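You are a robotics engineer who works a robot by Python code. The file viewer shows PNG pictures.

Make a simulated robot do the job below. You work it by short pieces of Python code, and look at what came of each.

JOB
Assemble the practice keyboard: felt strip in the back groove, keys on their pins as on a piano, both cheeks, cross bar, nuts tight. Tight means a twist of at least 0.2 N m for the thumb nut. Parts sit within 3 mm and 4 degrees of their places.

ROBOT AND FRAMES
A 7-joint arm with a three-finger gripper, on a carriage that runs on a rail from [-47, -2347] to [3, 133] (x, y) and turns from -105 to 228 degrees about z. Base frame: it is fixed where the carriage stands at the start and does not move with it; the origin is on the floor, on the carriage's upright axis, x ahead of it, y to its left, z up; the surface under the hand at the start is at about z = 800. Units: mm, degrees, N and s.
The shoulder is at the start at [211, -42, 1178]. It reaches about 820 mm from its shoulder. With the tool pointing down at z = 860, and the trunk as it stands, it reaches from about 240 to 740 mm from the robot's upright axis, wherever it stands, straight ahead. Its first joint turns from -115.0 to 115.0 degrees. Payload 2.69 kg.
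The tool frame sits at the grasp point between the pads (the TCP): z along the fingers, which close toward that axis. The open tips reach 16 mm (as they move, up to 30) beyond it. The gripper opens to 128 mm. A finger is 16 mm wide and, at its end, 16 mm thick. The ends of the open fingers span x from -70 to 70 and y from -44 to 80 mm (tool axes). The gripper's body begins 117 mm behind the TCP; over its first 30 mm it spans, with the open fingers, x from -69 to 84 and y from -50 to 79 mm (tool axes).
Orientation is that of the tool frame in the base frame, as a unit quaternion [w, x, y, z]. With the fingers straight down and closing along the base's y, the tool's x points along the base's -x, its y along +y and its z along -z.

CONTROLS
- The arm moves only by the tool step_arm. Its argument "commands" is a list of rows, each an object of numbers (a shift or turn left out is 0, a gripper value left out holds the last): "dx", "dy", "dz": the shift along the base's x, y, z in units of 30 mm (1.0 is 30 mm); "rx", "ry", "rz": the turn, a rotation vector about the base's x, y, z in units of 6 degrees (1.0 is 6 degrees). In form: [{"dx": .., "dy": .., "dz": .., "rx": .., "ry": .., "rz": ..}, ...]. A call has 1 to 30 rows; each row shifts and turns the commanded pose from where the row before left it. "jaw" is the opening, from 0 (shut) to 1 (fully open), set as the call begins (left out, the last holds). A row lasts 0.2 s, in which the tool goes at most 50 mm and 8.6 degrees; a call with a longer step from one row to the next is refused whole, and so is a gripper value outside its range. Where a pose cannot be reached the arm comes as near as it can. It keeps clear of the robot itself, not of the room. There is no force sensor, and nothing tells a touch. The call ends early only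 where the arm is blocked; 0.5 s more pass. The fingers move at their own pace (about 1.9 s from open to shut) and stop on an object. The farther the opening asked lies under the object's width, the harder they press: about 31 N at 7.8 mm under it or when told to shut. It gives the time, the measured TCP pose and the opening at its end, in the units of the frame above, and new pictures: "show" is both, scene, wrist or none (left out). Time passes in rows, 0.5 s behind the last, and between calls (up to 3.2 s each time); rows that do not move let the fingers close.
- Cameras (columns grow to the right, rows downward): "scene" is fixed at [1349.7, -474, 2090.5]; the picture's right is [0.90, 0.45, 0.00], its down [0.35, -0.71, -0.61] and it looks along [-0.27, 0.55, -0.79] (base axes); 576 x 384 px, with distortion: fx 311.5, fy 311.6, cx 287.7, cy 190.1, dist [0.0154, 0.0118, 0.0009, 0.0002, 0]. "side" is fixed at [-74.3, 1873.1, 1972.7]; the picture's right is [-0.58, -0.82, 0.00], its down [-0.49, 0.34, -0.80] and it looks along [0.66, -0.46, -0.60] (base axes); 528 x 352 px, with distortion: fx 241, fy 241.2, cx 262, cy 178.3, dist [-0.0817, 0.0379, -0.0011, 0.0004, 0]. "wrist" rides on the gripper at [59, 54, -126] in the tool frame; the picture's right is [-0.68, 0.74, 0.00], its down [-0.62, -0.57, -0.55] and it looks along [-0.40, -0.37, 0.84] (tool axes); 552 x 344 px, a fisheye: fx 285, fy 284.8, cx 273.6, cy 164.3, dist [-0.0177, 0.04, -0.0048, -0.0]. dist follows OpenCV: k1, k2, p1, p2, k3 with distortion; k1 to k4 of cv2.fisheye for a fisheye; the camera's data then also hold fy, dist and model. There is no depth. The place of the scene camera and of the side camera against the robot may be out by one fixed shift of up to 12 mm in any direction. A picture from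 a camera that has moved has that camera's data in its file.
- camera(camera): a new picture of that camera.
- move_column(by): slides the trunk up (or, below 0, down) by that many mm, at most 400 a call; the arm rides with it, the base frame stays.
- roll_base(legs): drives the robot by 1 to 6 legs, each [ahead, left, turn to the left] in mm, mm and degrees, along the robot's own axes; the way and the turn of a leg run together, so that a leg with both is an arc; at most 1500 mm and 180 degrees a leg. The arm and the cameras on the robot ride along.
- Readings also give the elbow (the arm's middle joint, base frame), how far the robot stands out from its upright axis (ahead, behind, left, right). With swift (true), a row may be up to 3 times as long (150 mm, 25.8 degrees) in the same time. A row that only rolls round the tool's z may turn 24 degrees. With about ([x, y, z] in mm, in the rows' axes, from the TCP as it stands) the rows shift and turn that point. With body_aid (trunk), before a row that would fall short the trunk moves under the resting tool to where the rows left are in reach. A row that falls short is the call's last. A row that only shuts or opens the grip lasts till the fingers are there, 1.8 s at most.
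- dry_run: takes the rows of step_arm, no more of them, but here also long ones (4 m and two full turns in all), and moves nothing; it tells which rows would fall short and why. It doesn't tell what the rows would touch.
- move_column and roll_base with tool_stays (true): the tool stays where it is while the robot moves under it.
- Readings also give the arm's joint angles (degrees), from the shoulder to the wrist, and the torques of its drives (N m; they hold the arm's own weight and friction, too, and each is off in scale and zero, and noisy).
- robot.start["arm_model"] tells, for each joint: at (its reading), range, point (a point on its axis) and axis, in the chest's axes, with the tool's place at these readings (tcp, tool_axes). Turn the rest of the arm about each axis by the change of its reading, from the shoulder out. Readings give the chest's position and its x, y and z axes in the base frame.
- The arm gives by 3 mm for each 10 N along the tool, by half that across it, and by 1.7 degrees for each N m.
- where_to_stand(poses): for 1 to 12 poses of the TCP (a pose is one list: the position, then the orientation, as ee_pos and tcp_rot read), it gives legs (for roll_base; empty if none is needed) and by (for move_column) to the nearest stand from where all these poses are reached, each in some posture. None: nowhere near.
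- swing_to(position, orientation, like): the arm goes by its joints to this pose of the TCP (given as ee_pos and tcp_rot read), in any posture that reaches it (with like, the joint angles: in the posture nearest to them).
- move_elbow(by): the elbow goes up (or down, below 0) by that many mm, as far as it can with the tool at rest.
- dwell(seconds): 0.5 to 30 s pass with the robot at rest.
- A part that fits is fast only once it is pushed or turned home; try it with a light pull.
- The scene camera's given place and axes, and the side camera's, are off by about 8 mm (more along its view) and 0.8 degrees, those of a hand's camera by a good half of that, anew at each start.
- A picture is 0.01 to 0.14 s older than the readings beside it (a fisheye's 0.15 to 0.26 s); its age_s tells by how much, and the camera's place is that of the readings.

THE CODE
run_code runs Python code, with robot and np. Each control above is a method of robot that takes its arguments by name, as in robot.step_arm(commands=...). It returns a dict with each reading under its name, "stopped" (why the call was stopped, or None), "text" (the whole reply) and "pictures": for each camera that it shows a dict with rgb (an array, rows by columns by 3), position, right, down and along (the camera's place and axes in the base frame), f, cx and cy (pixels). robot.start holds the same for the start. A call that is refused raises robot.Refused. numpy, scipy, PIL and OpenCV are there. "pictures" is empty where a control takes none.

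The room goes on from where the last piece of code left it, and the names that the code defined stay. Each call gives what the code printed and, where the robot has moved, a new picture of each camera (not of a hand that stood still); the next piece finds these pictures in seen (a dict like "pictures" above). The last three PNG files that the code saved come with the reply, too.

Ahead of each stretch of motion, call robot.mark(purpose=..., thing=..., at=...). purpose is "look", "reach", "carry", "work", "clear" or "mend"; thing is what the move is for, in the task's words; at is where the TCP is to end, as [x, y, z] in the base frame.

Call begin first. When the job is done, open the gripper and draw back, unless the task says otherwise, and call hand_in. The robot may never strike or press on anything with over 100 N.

Request:
begin()

```text
The code runs in /workdir/runs/start0.
time_s: 0.0
ee_pos: [606.9, -242.7, 1077.9]
tcp_rot: [0.0, 0.0, 1.0, 0.0]
grip_width: 128.2
joint angles: [15.5, 11.4, 39.9, 68.0, -24.8, 85.6, -51.8]
joint torques: [-1.04, 1.54, -16.31, -6.52, -0.07, -0.12, -0.12]
elbow: [399.5, -135.6, 1395.5]
trunk travel left (down, up): [-815.0, 175.0]
robot x, y, heading: [-2.8, 1.1, 0.2]
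stands out: [687.0, 218.0, 345.0, 2559.0]
chest position: [-0.2, -0.8, 1198.0]
chest axes: [[1.0, 0.0, 0.0], [0.0, 1.0, 0.0], [0.0, 0.0, 1.0]]
at 0 s; pictures: scene, wrist, side
```

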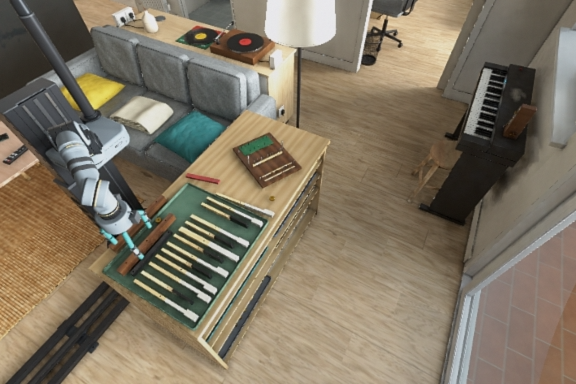

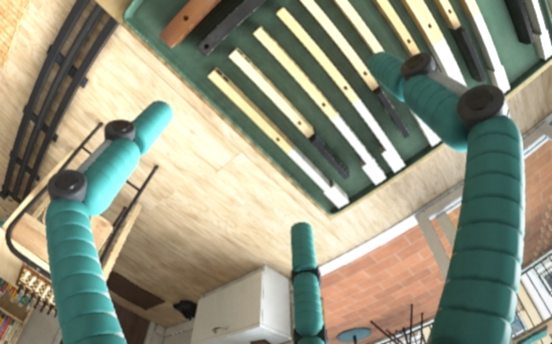

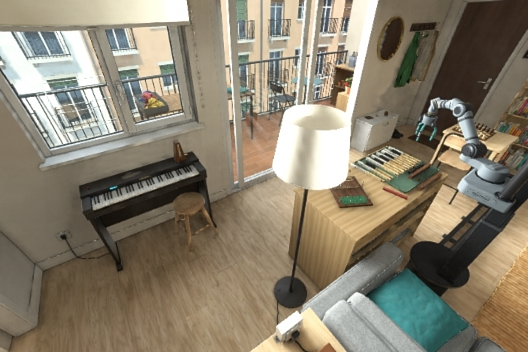

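```python
import pickle, cv2
from PIL import Image
s=robot.start
for k,v in s.items():
    if k not in('pictures',): print(k, v)
for k,v in s['pictures'].items():
    print(k,{a:b for a,b in v.items() if a!='rgb'})
def crop(p,box,scale,name):
    rgb=p['rgb'] if isinstance(p,dict) else p
    im=Image.fromarray(rgb).crop(box)
    im=im.resize((int(im.width*scale),int(im.height*scale)),Image.LANCZOS)
    im.save(name)
P=s['pictures']
crop(P['scene'],(80,170,290,350),6,'a.png')
crop(P['scene'],(170,100,340,230),7,'b.png')
crop(P['wrist'],(0,0,552,344),2.5,'c.png')
```

```text
stopped None
text time_s: 0.0
ee_pos: [606.9, -242.7, 1077.9]
tcp_rot: [0.0, 0.0, 1.0, 0.0]
grip_width: 128.2
joint angles: [15.5, 11.4, 39.9, 68.0, -24.8, 85.6, -51.8]
joint torques: [-1.04, 1.54, -16.31, -6.52, -0.07, -0.12, -0.12]
elbow: [399.5, -135.6, 1395.5]
trunk travel left (down, up): [-815.0, 175.0]
robot x, y, heading: [-2.8, 1.1, 0.2]
stands out: [687.0, 218.0, 345.0, 2559.0]
chest position: [-0.2, -0.8, 1198.0]
chest axes: [[1.0, 0.0, 0.0], [0.0, 1.0, 0.0], [0.0, 0.0, 1.0]]
time_s 0.0
ee_pos [606.9, -242.7, 1077.9]
tcp_rot [0.0, 0.0, 1.0, 0.0]
grip_width 128.2
joint angles [15.5, 11.4, 39.9, 68.0, -24.8, 85.6, -51.8]
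joint torques [-1.04, 1.54, -16.31, -6.52, -0.07, -0.12, -0.12]
elbow [399.5, -135.6, 1395.5]
trunk travel left (down, up) [-815.0, 175.0]
robot x, y, heading [-2.8, 1.1, 0.2]
stands out [687.0, 218.0, 345.0, 2559.0]
chest position [-0.2, -0.8, 1198.0]
chest axes [[1.0, 0.0, 0.0], [0.0, 1.0, 0.0], [0.0, 0.0, 1.0]]
arm_model {'at': [15.53, 11.42, 39.94, 67.99, -24.83, 85.57, -51.78], 'range': [[-112.0, 112.0], [-135.0, 135.0], [-18.0, 155.0], [2.0, 147.0], [-164.0, 164.0], [-164.0, 164.0], [-172.0, 172.0]], 'point': [[60.0, 0.0, -100.0], [211.3, -42.0, -20.0], [211.3, -42.0, 0.0], [399.7, -137.8, 197.7], [472.6, -174.8, 208.1], [607.0, -243.2, 159.3], [607.0, -243.1, 89.3]], 'axis': [[0.0, 0.0, -1.0], [0.0, 0.0, -1.0], [0.4531, 0.8915, 0.0], [0.4531, 0.8915, 0.0], [0.8481, -0.4311, -0.3079], [0.6805, 0.5357, -0.4999], [0.0003, 0.0001, -1.0]], 'slides': [False, False, False, False, False, False, False], 'tcp': [607.1, -243.1, -120.7], 'tool_axes': [[-1.0, 0.0002, -0.0003], [0.0002, 1.0, 0.0001], [0.0003, 0.0001, -1.0]]}
scene {'position': array([1349.7, -474. , 2090.5]), 'right': array([0.8952, 0.4457, 0.    ]), 'down': array([ 0.3535, -0.71  , -0.609 ]), 'along': array([-0.2714,  0.5452, -0.7931]), 'f': 311.5, 'cx': 287.7, 'cy': 190.1, 'fy': 311.6, 'dist': array([0.0154, 0.0118, 0.0009, 0.0002, 0.    ]), 'model': 'radial', 'age_s': 0.096}
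wrist {'position': array([ 547.9, -188.2, 1203.8]), 'right': array([6.76e-01, 7.37e-01, 2.00e-04]), 'down': array([ 0.6162, -0.5654,  0.5484]), 'along': array([ 0.4042, -0.3706, -0.8362]), 'f': 285.0, 'cx': 273.6, 'cy': 164.3, 'fy': 284.8, 'dist': array([-0.0177,  0.04  , -0.0048, -0.    ]), 'model': 'fisheye', 'age_s': 0.167}
side {'position': array([ -74.3, 1873.1, 1972.7]), 'right': array([-0.5755, -0.8178,  0.    ]), 'down': array([-0.4887,  0.344 , -0.8018]), 'along': array([ 0.6557, -0.4615, -0.5976]), 'f': 241.0, 'cx': 262.0, 'cy': 178.3, 'fy': 241.2, 'dist': array([-0.0817,  0.0379, -0.0011,  0.0004,  0.    ]), 'model': 'radial', 'age_s': 0.085}
at 0 s; pictures: a.png, b.png, c.png
```

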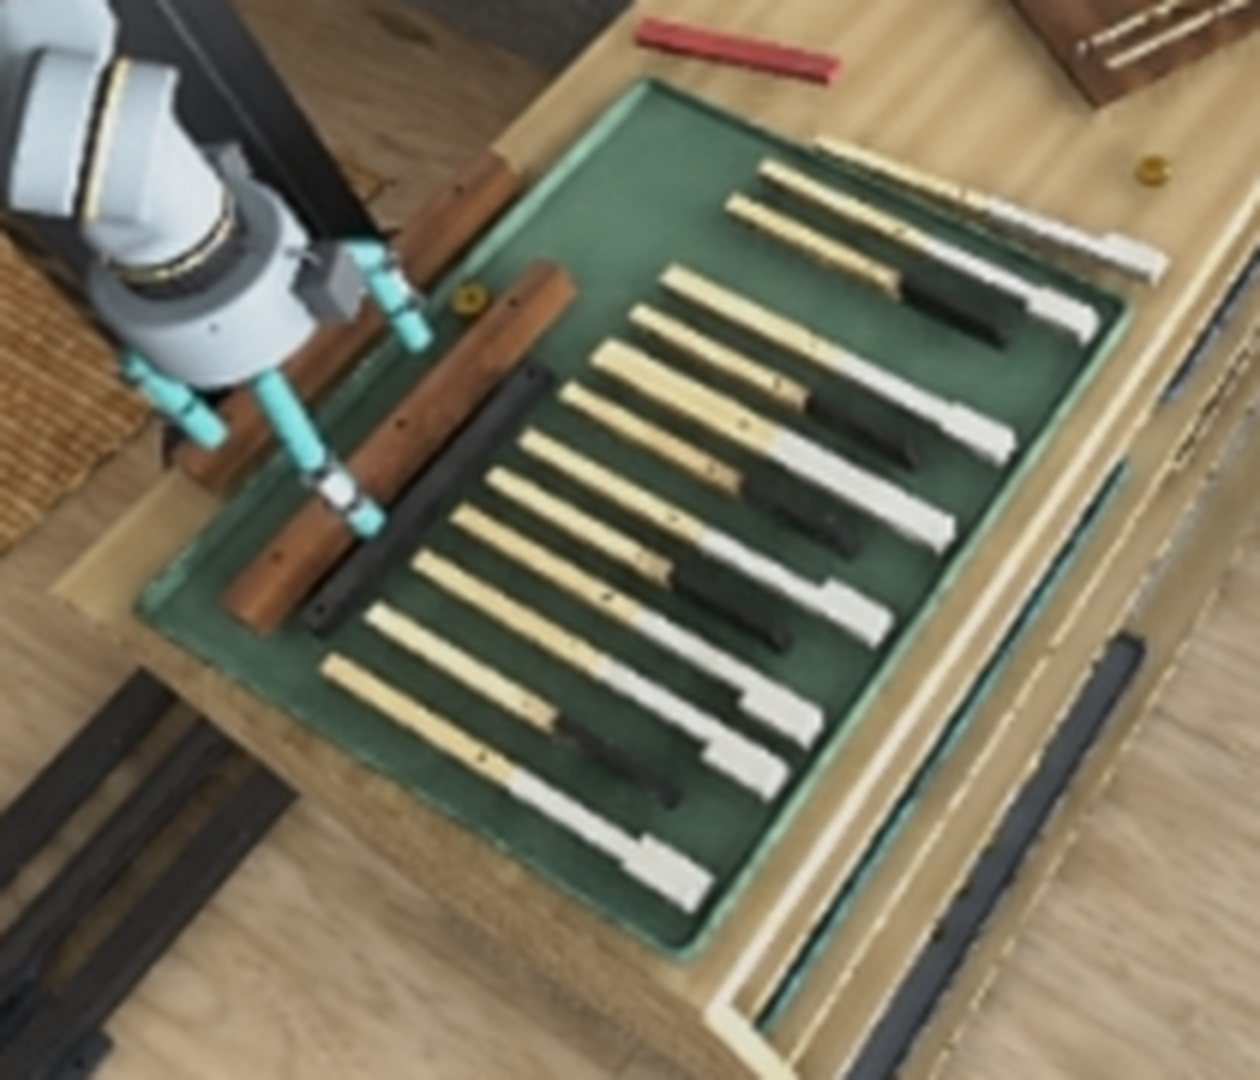

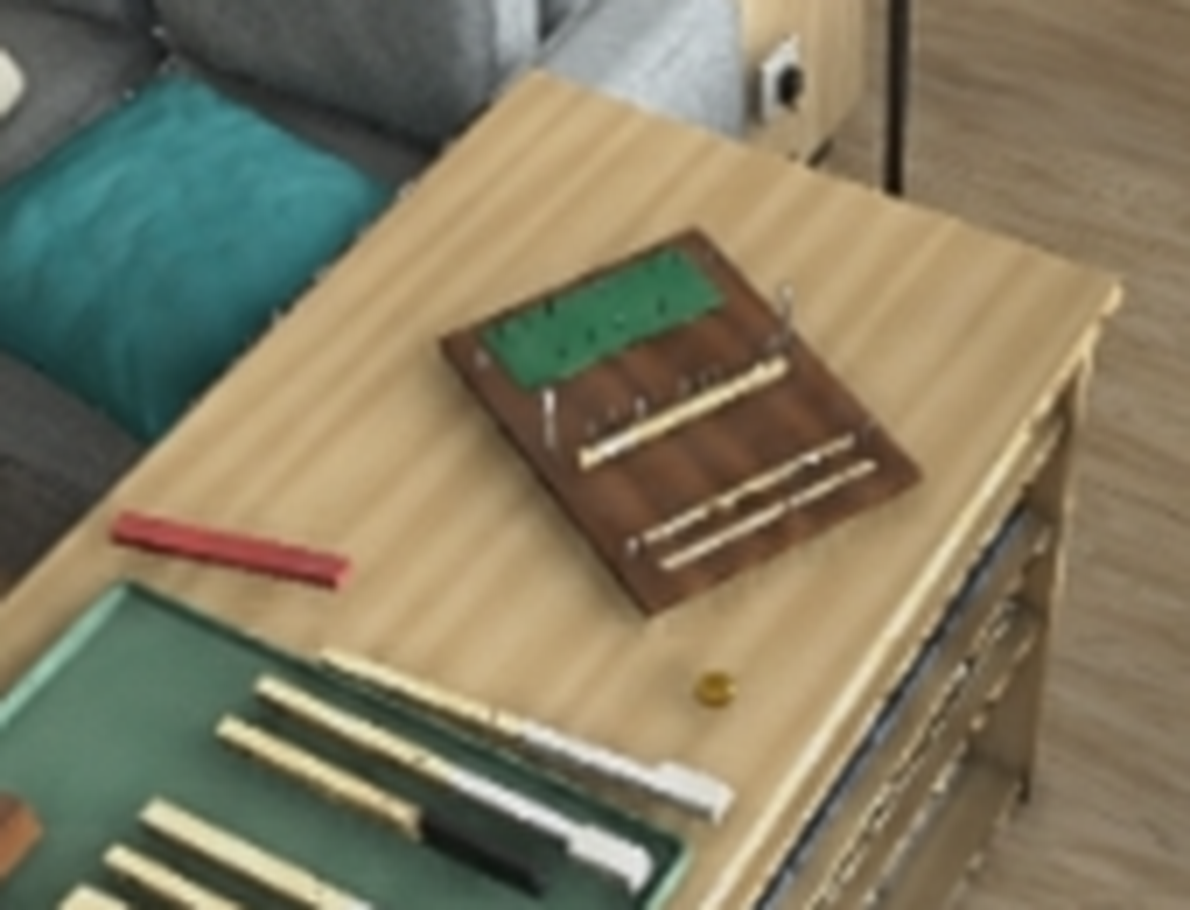

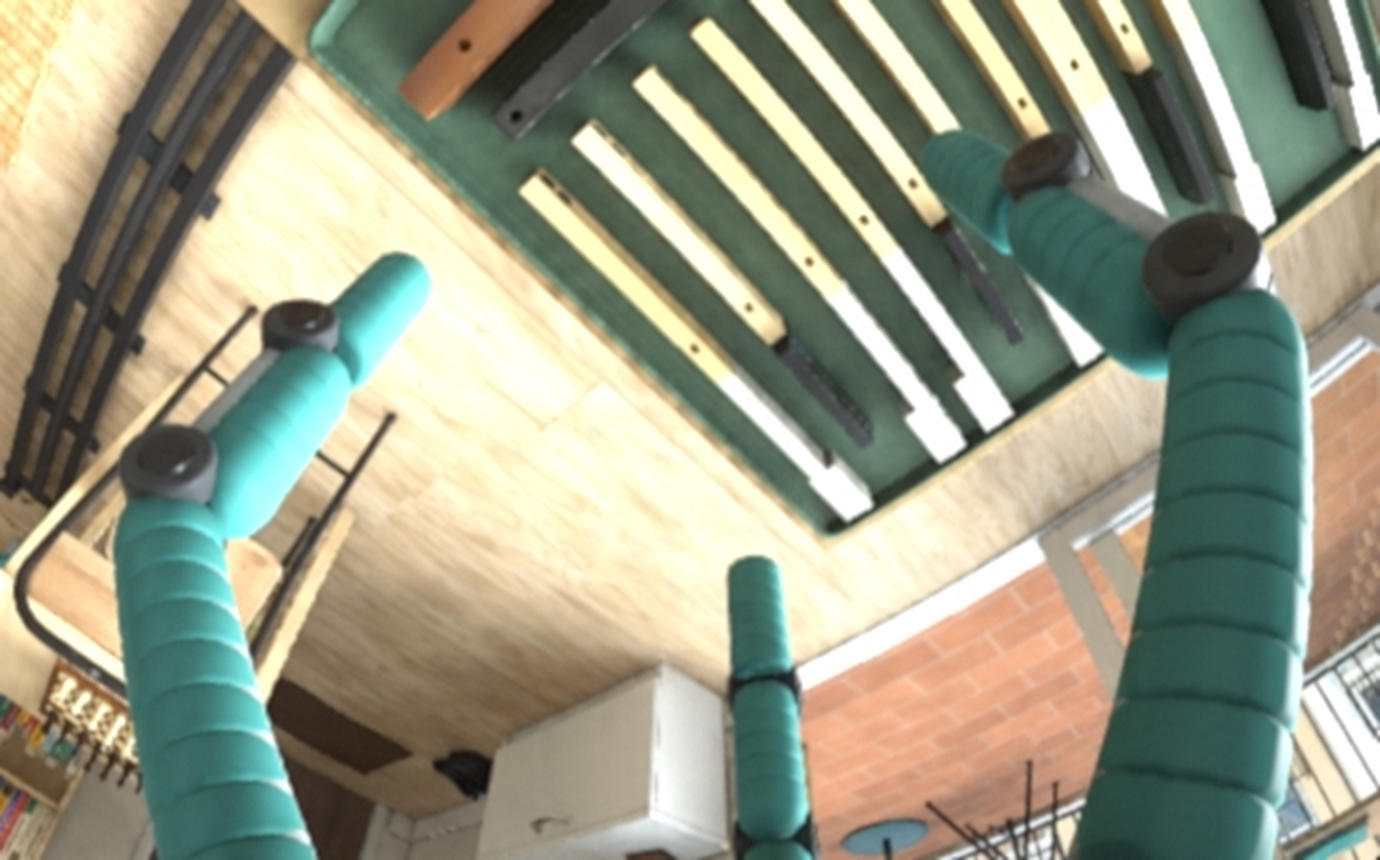

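```python
lib = r'''
import numpy as np, cv2, pickle
from PIL import Image, ImageDraw
from scipy.spatial.transform import Rotation as Rot
def camR(p): return np.array([p['right'],p['down'],p['along']],float)
def proj(p,X):
    X=np.asarray(X,float); sh=X.shape[:-1]; X=X.reshape(-1,3)
    c=(X-np.asarray(p['position']))@camR(p).T
    d=np.asarray(p['dist'])
    if p['model']=='fisheye':
        r=np.hypot(c[:,0],c[:,1]); th=np.arctan2(r,c[:,2])
        td=th*(1+d[0]*th**2+d[1]*th**4+d[2]*th**6+d[3]*th**8)
        s=td/np.maximum(r,1e-9)
        u=p['f']*c[:,0]*s+p['cx']; v=p['fy']*c[:,1]*s+p['cy']
    else:
        x=c[:,0]/c[:,2]; y=c[:,1]/c[:,2]; r2=x*x+y*y
        k=1+d[0]*r2+d[1]*r2**2+d[4]*r2**3
        xd=x*k+2*d[2]*x*y+d[3]*(r2+2*x*x); yd=y*k+d[2]*(r2+2*y*y)+2*d[3]*x*y
        u=p['f']*xd+p['cx']; v=p['fy']*yd+p['cy']
    return np.stack([u,v],-1).reshape(sh+(2,))
def ray(p,uv):
    uv=np.asarray(uv,float); sh=uv.shape[:-1]; uv=uv.reshape(-1,2)
    x=(uv[:,0]-p['cx'])/p['f']; y=(uv[:,1]-p['cy'])/p['fy']; d=np.asarray(p['dist'])
    if p['model']=='fisheye':
        td=np.hypot(x,y); th=td.copy()
        for i in range(20):
            f=th*(1+d[0]*th**2+d[1]*th**4+d[2]*th**6+d[3]*th**8)-td
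            df=1+3*d[0]*th**2+5*d[1]*th**4+7*d[2]*th**6+9*d[3]*th**8
            th-=f/df
        s=np.sin(th)/np.maximum(td,1e-9)
        c=np.stack([x*s,y*s,np.cos(th)],-1)
    else:
        K=np.array([[p['f'],0,p['cx']],[0,p['fy'],p['cy']],[0,0,1]])
        n=cv2.undistortPoints(uv.reshape(-1,1,2),K,d).reshape(-1,2)
        c=np.c_[n,np.ones(len(n))]; c/=np.linalg.norm(c,axis=1)[:,None]
    return (c@camR(p)).reshape(sh+(3,))
def onz(p,uv,z):
    r=ray(p,uv); o=np.asarray(p['position'])
    t=(z-o[2])/r[...,2]
    return o+r*t[...,None]
def tri(obs):
    A=np.zeros((3,3)); b=np.zeros(3)
    for p,uv in obs:
        r=ray(p,uv); M=np.eye(3)-np.outer(r,r); A+=M; b+=M@np.asarray(p['position'])
    X=np.linalg.solve(A,b)
    return X,[np.round(proj(p,X)-np.asarray(uv),1) for p,uv in obs]
def crop(p,box,scale,name,grid=0,pts=None,gamma=1.0):
    rgb=p['rgb'] if isinstance(p,dict) else p
    if gamma!=1.0: rgb=(255*(rgb/255.)**gamma).astype(np.uint8)
    im=Image.fromarray(rgb).crop(box)
    im=im.resize((int(im.width*scale),int(im.height*scale)),Image.BICUBIC)
    d=ImageDraw.Draw(im)
    if grid:
        for u in range((box[0]//grid+1)*grid,box[2],grid):
            x=(u+.5-box[0])*scale; d.line([(x,0),(x,8)],fill=(255,0,0)); d.text((x+2,8),str(u),fill=(255,0,0))
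        for v in range((box[1]//grid+1)*grid,box[3],grid):
            y=(v+.5-box[1])*scale; d.line([(0,y),(8,y)],fill=(255,0,0)); d.text((10,y-5),str(v),fill=(255,0,0))
    if pts is not None:
        for u,v in np.asarray(pts).reshape(-1,2):
            x=(u+.5-box[0])*scale; y=(v+.5-box[1])*scale
            d.line([(x-4,y),(x+4,y)],fill=(255,0,255)); d.line([(x,y-4),(x,y+4)],fill=(255,0,255))
    if name: im.save(name)
    return im
def ortho(p,xr,yr,z,res,name=None,grid=50,O=(0,0),ang=0,gamma=1.0,pts=None):
    # picture: right = +X, up = +Y of the frame (O, ang)
    xs=np.arange(xr[0],xr[1],1/res)+.5/res; ys=np.arange(yr[1],yr[0],-1/res)-.5/res
    X,Y=np.meshgrid(xs,ys); c,s=np.cos(np.radians(ang)),np.sin(np.radians(ang))
    W=np.stack([O[0]+c*X-s*Y,O[1]+s*X+c*Y,np.full_like(X,z)],-1)
    uv=proj(p,W).astype(np.float32)
    out=cv2.remap(p['rgb'],uv[...,0],uv[...,1],cv2.INTER_CUBIC)
    if gamma!=1.0: out=(255*(out/255.)**gamma).astype(np.uint8)
    im=Image.fromarray(out); d=ImageDraw.Draw(im)
    if grid:
        gx=np.arange(np.ceil(xr[0]/grid)*grid,xr[1],grid); gy=np.arange(np.ceil(yr[0]/grid)*grid,yr[1],grid)
        for x in gx:
            d.text(((x-xr[0])*res+2,2),str(int(x)),fill=(255,0,0))
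            for y in gy:
                a=(x-xr[0])*res; b=(yr[1]-y)*res
                d.line([(a-3,b),(a+3,b)],fill=(255,0,0)); d.line([(a,b-3),(a,b+3)],fill=(255,0,0))
        for y in gy: d.text((2,(yr[1]-y)*res+2),str(int(y)),fill=(255,0,0))
    if pts is not None:
        for x,y in np.asarray(pts)[:,:2]:
            a=(x-xr[0])*res; b=(yr[1]-y)*res
            d.line([(a-4,b-4),(a+4,b+4)],fill=(0,0,255)); d.line([(a+4,b-4),(a-4,b+4)],fill=(0,0,255))
    if name: im.save(name)
    return im
'''
open('lib.py','w').write(lib); exec(lib)
np.set_printoptions(precision=2,suppress=True,linewidth=160)
P0=robot.start['pictures']
ortho(P0['scene'],(250,950),(-350,750),810,1.3,'a.png')
ortho(P0['wrist'],(250,950),(-350,350),815,1.8,'b.png')
crop(P0['side'],(310,130,460,230),8,'c.png',10)
```

```text
at 0 s; pictures: a.png, b.png, c.png
```

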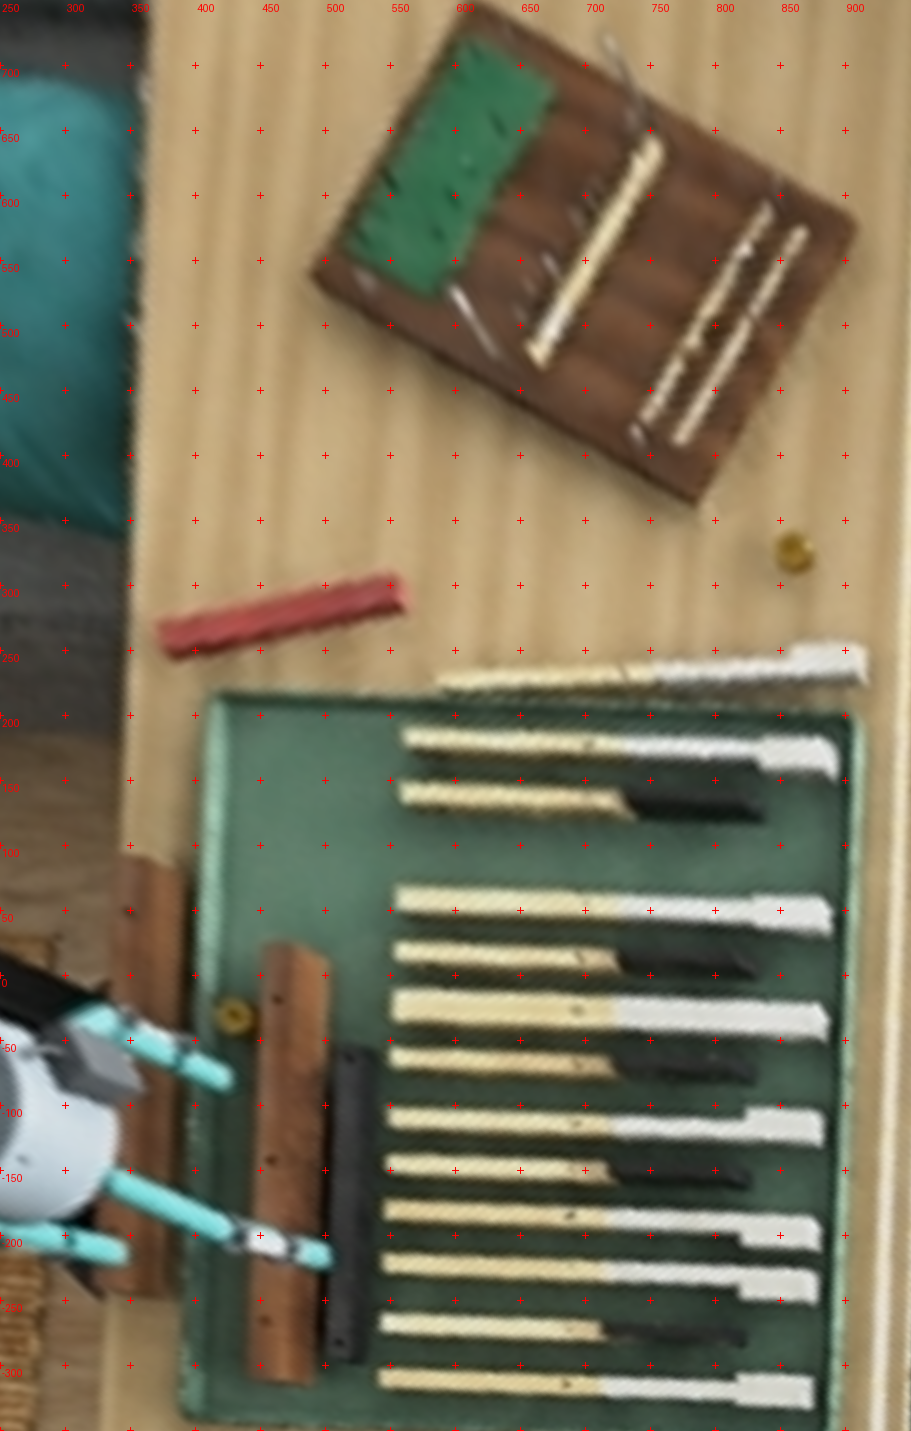

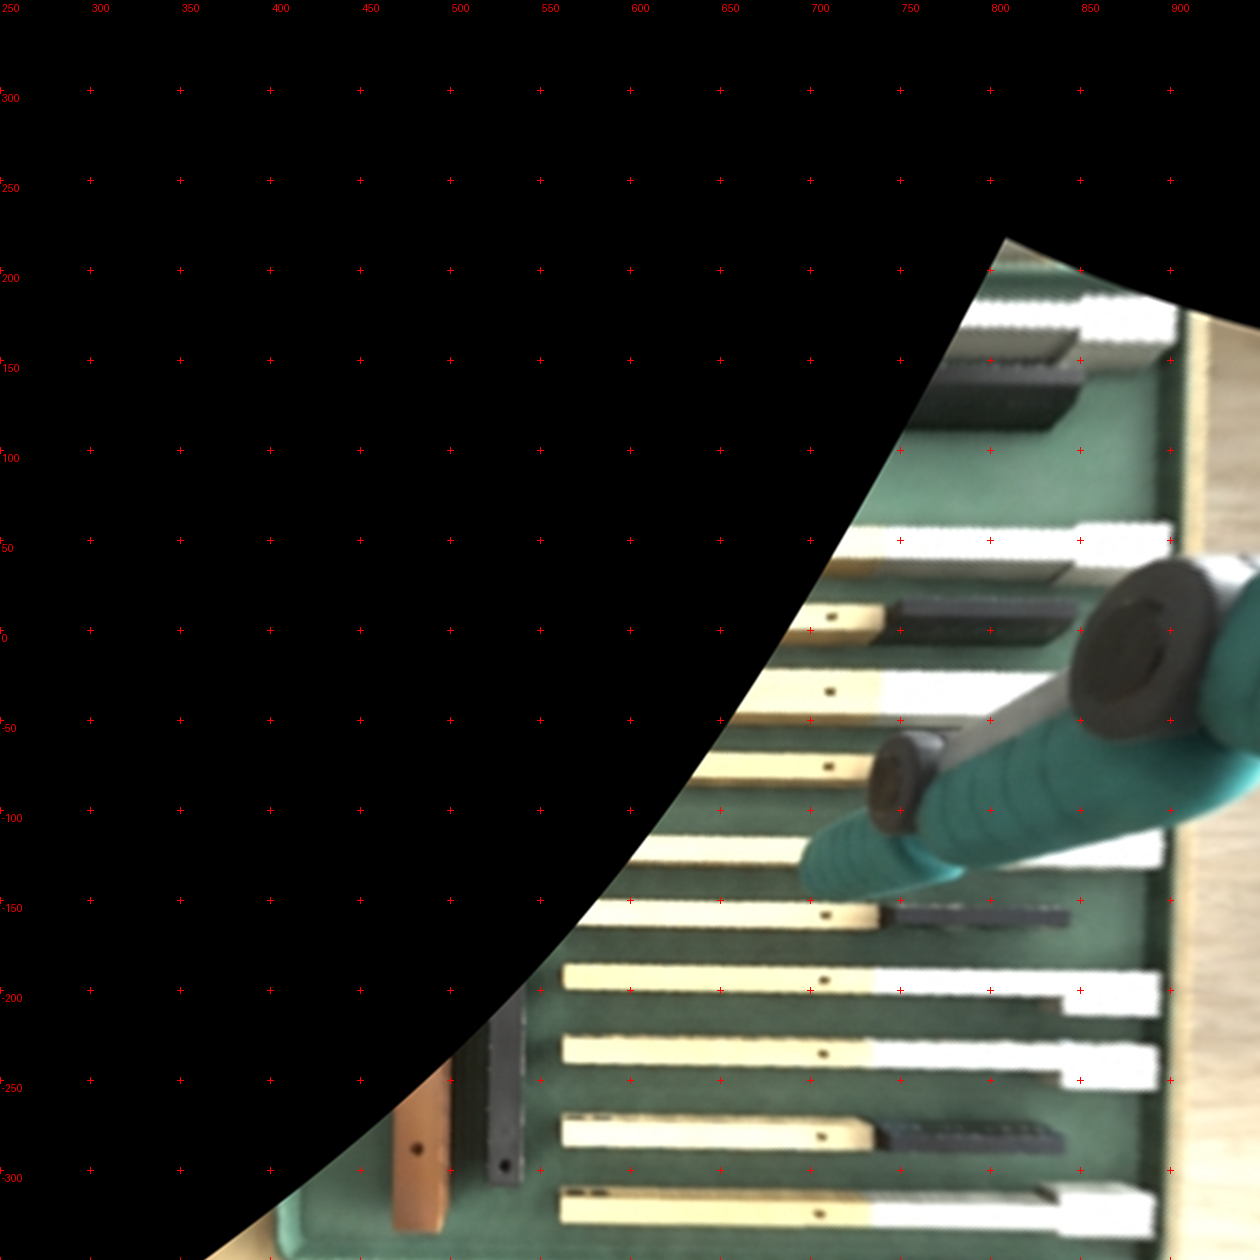

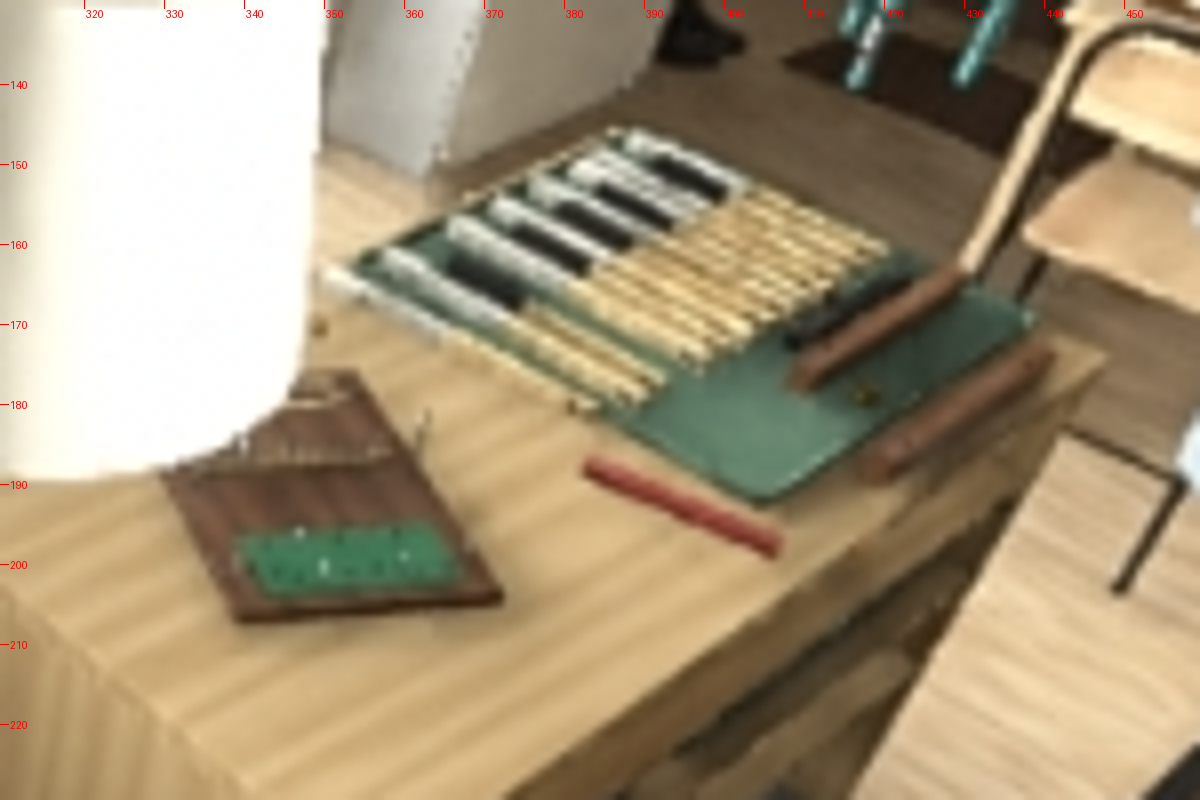

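```python
for pos in ([630,478,860],[700,555,850],[750,660,870],[860,325,815],[600,540,850],[520,550,850]):
    r=robot.where_to_stand(poses=[pos+[0,0,1,0]])
    print(pos, r['text'].replace('\n',' | '))
ims=[robot.camera(camera='scene')['pictures']['scene'] for i in range(8)]
print([np.abs(ims[0]['rgb'].astype(int)-i['rgb']).mean() for i in ims])
S0=dict(ims[0]); S0['rgb']=np.mean([i['rgb'] for i in ims],0).round().astype(np.uint8)
crop(S0,(225,125,310,195),14,'a.png',5)
ims=[robot.camera(camera='side')['pictures']['side'] for i in range(8)]
D0=dict(ims[0]); D0['rgb']=np.mean([i['rgb'] for i in ims],0).round().astype(np.uint8)
crop(D0,(320,165,385,215),16,'b.png',5)
```

```text
[630, 478, 860] legs: [[2.6, 130.2, 0.0], [0.0, 0.0, 30.0]] | by: 0.0
[700, 555, 850] legs: None | by: None
[750, 660, 870] legs: None | by: None
[860, 325, 815] legs: None | by: None
[600, 540, 850] legs: None | by: None
[520, 550, 850] legs: [[2.6, 130.2, 0.0], [0.0, 0.0, 30.0]] | by: 0.0
[np.float64(0.0), np.float64(0.7992591386959876), np.float64(0.7996600115740741), np.float64(0.8005295741705247), np.float64(0.798998420621142), np.float64(0.7991837866512346), np.float64(0.8004180531442902), np.float64(0.8010389539930556)]
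at 0 s; pictures: scene, wrist, side, a.png, b.png
```

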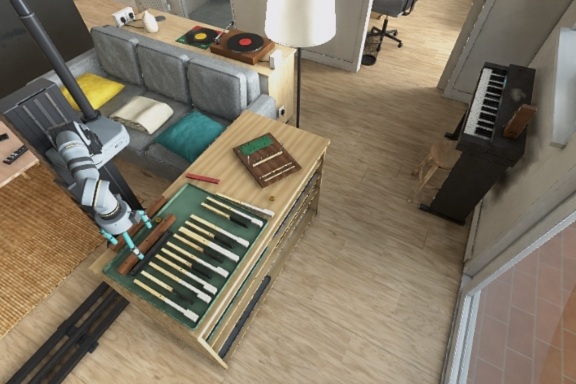

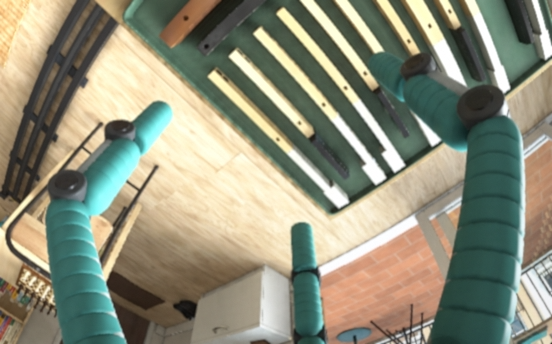

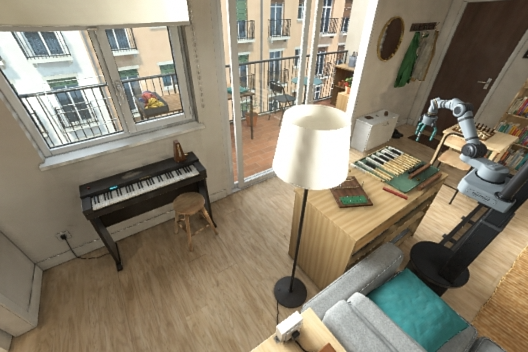

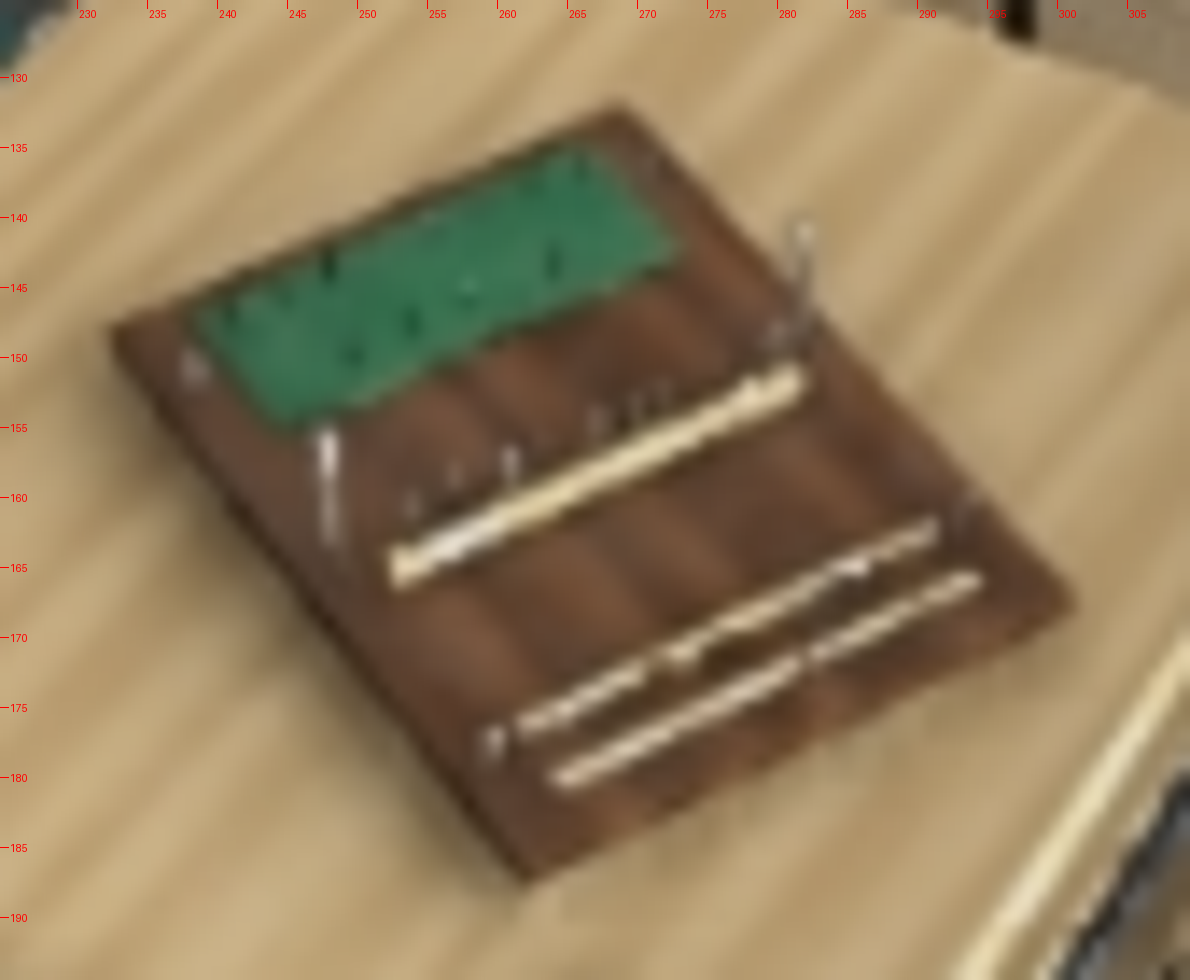

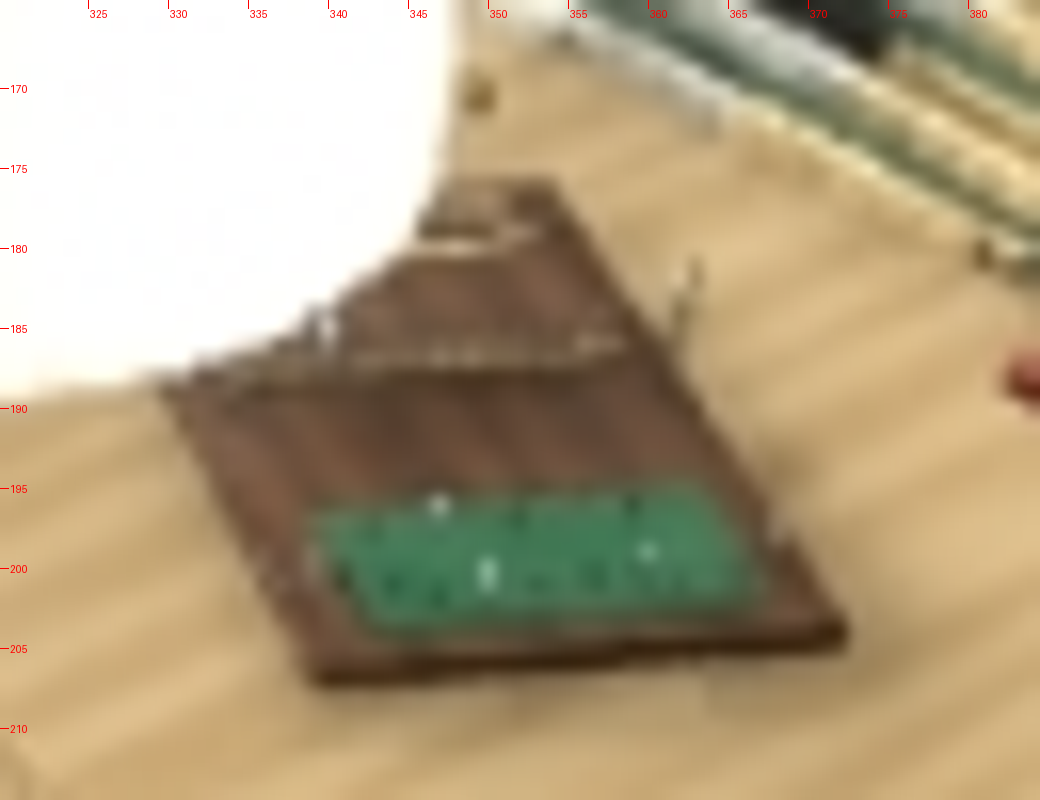

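```python
lib2 = r'''
from scipy.optimize import least_squares
AM=robot.start['arm_model']
def fk(q):
    R=np.eye(3); t=np.zeros(3); pts=[]
    for i in range(7):
        a=np.array(AM['axis'][i]); a=a/np.linalg.norm(a); p=np.array(AM['point'][i])
        pts.append(R@p+t)
        Ri=Rot.from_rotvec(a*np.radians(q[i]-AM['at'][i])).as_matrix()
        t=R@(p-Ri@p)+t; R=R@Ri
    return R@np.array(AM['tcp'])+t, R@np.array(AM['tool_axes']).T, np.array(pts)
def Rz(a): return Rot.from_euler('z',a,degrees=True).as_matrix()
def Rdown(psi):
    c,s=np.cos(np.radians(psi)),np.sin(np.radians(psi))
    return np.array([[c,s,0],[s,-c,0],[0,0,-1.]])
def Rtilt(psi,tilt,az):
    # finger tips lean toward azimuth az by tilt
    ax=np.array([np.sin(np.radians(az)),-np.cos(np.radians(az)),0])
    return Rot.from_rotvec(ax*np.radians(tilt)).as_matrix()@Rdown(psi)
def q2R(q): return Rot.from_quat([q[1],q[2],q[3],q[0]]).as_matrix()
def R2q(R):
    q=Rot.from_matrix(R).as_quat(); return [q[3],q[0],q[1],q[2]]
def yaw(R): return np.degrees(np.arctan2(R[1,0],R[0,0]))%360
def ik(pos,R,chest,head,q0):
    Rc=Rz(head); pl=Rc.T@(np.array(pos)-np.array(chest)); Rl=Rc.T@R
    rg=np.array(AM['range'])
    def f(q):
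        p,Rq,_=fk(q); return np.r_[p-pl,300*Rot.from_matrix(Rq@Rl.T).as_rotvec(),0.003*(q-q0)]
    r=least_squares(f,np.clip(q0,rg[:,0]+.1,rg[:,1]-.1),bounds=(rg[:,0],rg[:,1]))
    return r.x,np.linalg.norm(r.fun[:6])
class St: pass
def upd(r):
    ST.r=r; ST.p=np.array(r['ee_pos']); ST.R=q2R(r['tcp_rot']); ST.q=np.array(r['joint angles']); ST.w=r['grip_width']
    ST.tq=np.array(r['joint torques'])
    return r
def rep(r=None):
    r=r or ST.r; R=q2R(r['tcp_rot'])
    print('t',r['time_s'],'p',r['ee_pos'],'yaw %.2f'%yaw(R),'z-axis',np.round(np.degrees(R[:2,2]),2),'w',r['grip_width'],'stop',r['stopped'])
    print('   q',r['joint angles'],'tq',r['joint torques'],'base',r['robot x, y, heading'],'chest z',r['chest position'][2])
'''
open('lib2.py','w').write(lib2); exec(lib2)
ST=St(); upd(robot.start); rep()
print(fk(ST.q)[:2])
q0=ST.q.copy()
for cz in (1198,1150,1100):
  for pos,psi,head in (([630,478,860],273,30),([700,-200,840],180,0),([700,-200,840],0,0),([540,440,850],180,30),([540,440,850],350,30),([720,100,840],0,0)):
    by=133 if pos[1]>0 else -200
    best=None
    for q7 in (-150,-50,50,150):
        q=q0.copy(); q[6]=q7; q[0]=0;q[1]=0
        qq,e=ik(pos,Rdown(psi),[0,by,cz],head,q)
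        if best is None or e<best[1]-1e-3: best=(qq,e)
    print(cz,pos,psi,np.round(best[0]),round(best[1],1))
```

```text
t 0.0 p [606.9, -242.7, 1077.9] yaw 180.00 z-axis [0. 0.] w 128.2 stop None
   q [15.5, 11.4, 39.9, 68.0, -24.8, 85.6, -51.8] tq [-1.04, 1.54, -16.31, -6.52, -0.07, -0.12, -0.12] base [-2.8, 1.1, 0.2] chest z 1198.0
(array([ 607.31, -242.46, -120.43]), array([[-1., -0.,  0.],
       [-0.,  1.,  0.],
       [-0.,  0., -1.]]))
1198 [630, 478, 860] 273 [ -5.   9.  76.  47. -19.  68. -85.] 0.0
1198 [700, -200, 840] 180 [-18.  24.  76.  52. -17.  61. -22.] 0.0
1198 [700, -200, 840] 0 [-15.  20.  75.  54. -16.  60. 159.] 0.0
1198 [540, 440, 850] 180 [-35.  47.  64.  79. -11.  44.   6.] 0.0
1198 [540, 440, 850] 350 [  -0.    1.   58.   93.   -8.   33. -149.] 0.0
1198 [720, 100, 840] 0 [ -8.  14.  81.  40. -19.  70. 155.] 0.0
1150 [630, 478, 860] 273 [ -5.   9.  69.  49. -20.  73. -87.] 0.0
1150 [700, -200, 840] 180 [-18.  24.  69.  55. -18.  66. -24.] 0.0
1150 [700, -200, 840] 0 [-16.  20.  68.  57. -18.  64. 158.] 0.0
1150 [540, 440, 850] 180 [-34.  46.  56.  82. -13.  49.   5.] 0.0
1150 [540, 440, 850] 350 [   0.    0.   51.   95.  -10.   39. -151.] 0.0
1150 [720, 100, 840] 0 [ -9.  15.  74.  44. -20.  73. 153.] 0.0
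1100 [630, 478, 860] 273 [ -5.   8.  64.  48. -23.  80. -89.] 0.0
1100 [700, -200, 840] 180 [-18.  23.  63.  56. -20.  72. -26.] 0.0
1100 [700, -200, 840] 0 [-15.  19.  62.  58. -20.  71. 156.] 0.0
1100 [540, 440, 850] 180 [-32.  44.  49.  83. -15.  56.   4.] 0.0
1100 [540, 440, 850] 350 [   1.   -1.   44.   95.  -13.   48. -153.] 0.0
1100 [720, 100, 840] 0 [ -8.  14.  68.  45. -23.  80. 151.] 0.0
at 0 s; pictures: none, as the robot has not moved
```

```python
W0=robot.camera(camera='wrist'); print(W0['text']); W0=W0['pictures']['wrist']
print({a:b for a,b in W0.items() if a!='rgb'})
crop(W0,(150,0,420,220),5,'a.png',10,gamma=1.6)
crop(S0,(95,215,235,335),10,'b.png',10,gamma=1.2)
```

```text
taken
{'position': array([ 547.9, -188.2, 1203.8]), 'right': array([0.68, 0.74, 0.  ]), 'down': array([ 0.62, -0.57,  0.55]), 'along': array([ 0.4 , -0.37, -0.84]), 'f': 285.0, 'cx': 273.6, 'cy': 164.3, 'fy': 284.8, 'dist': array([-0.02,  0.04, -0.  , -0.  ]), 'model': 'fisheye', 'age_s': 0.167}
at 0 s; pictures: a.png, b.png
```

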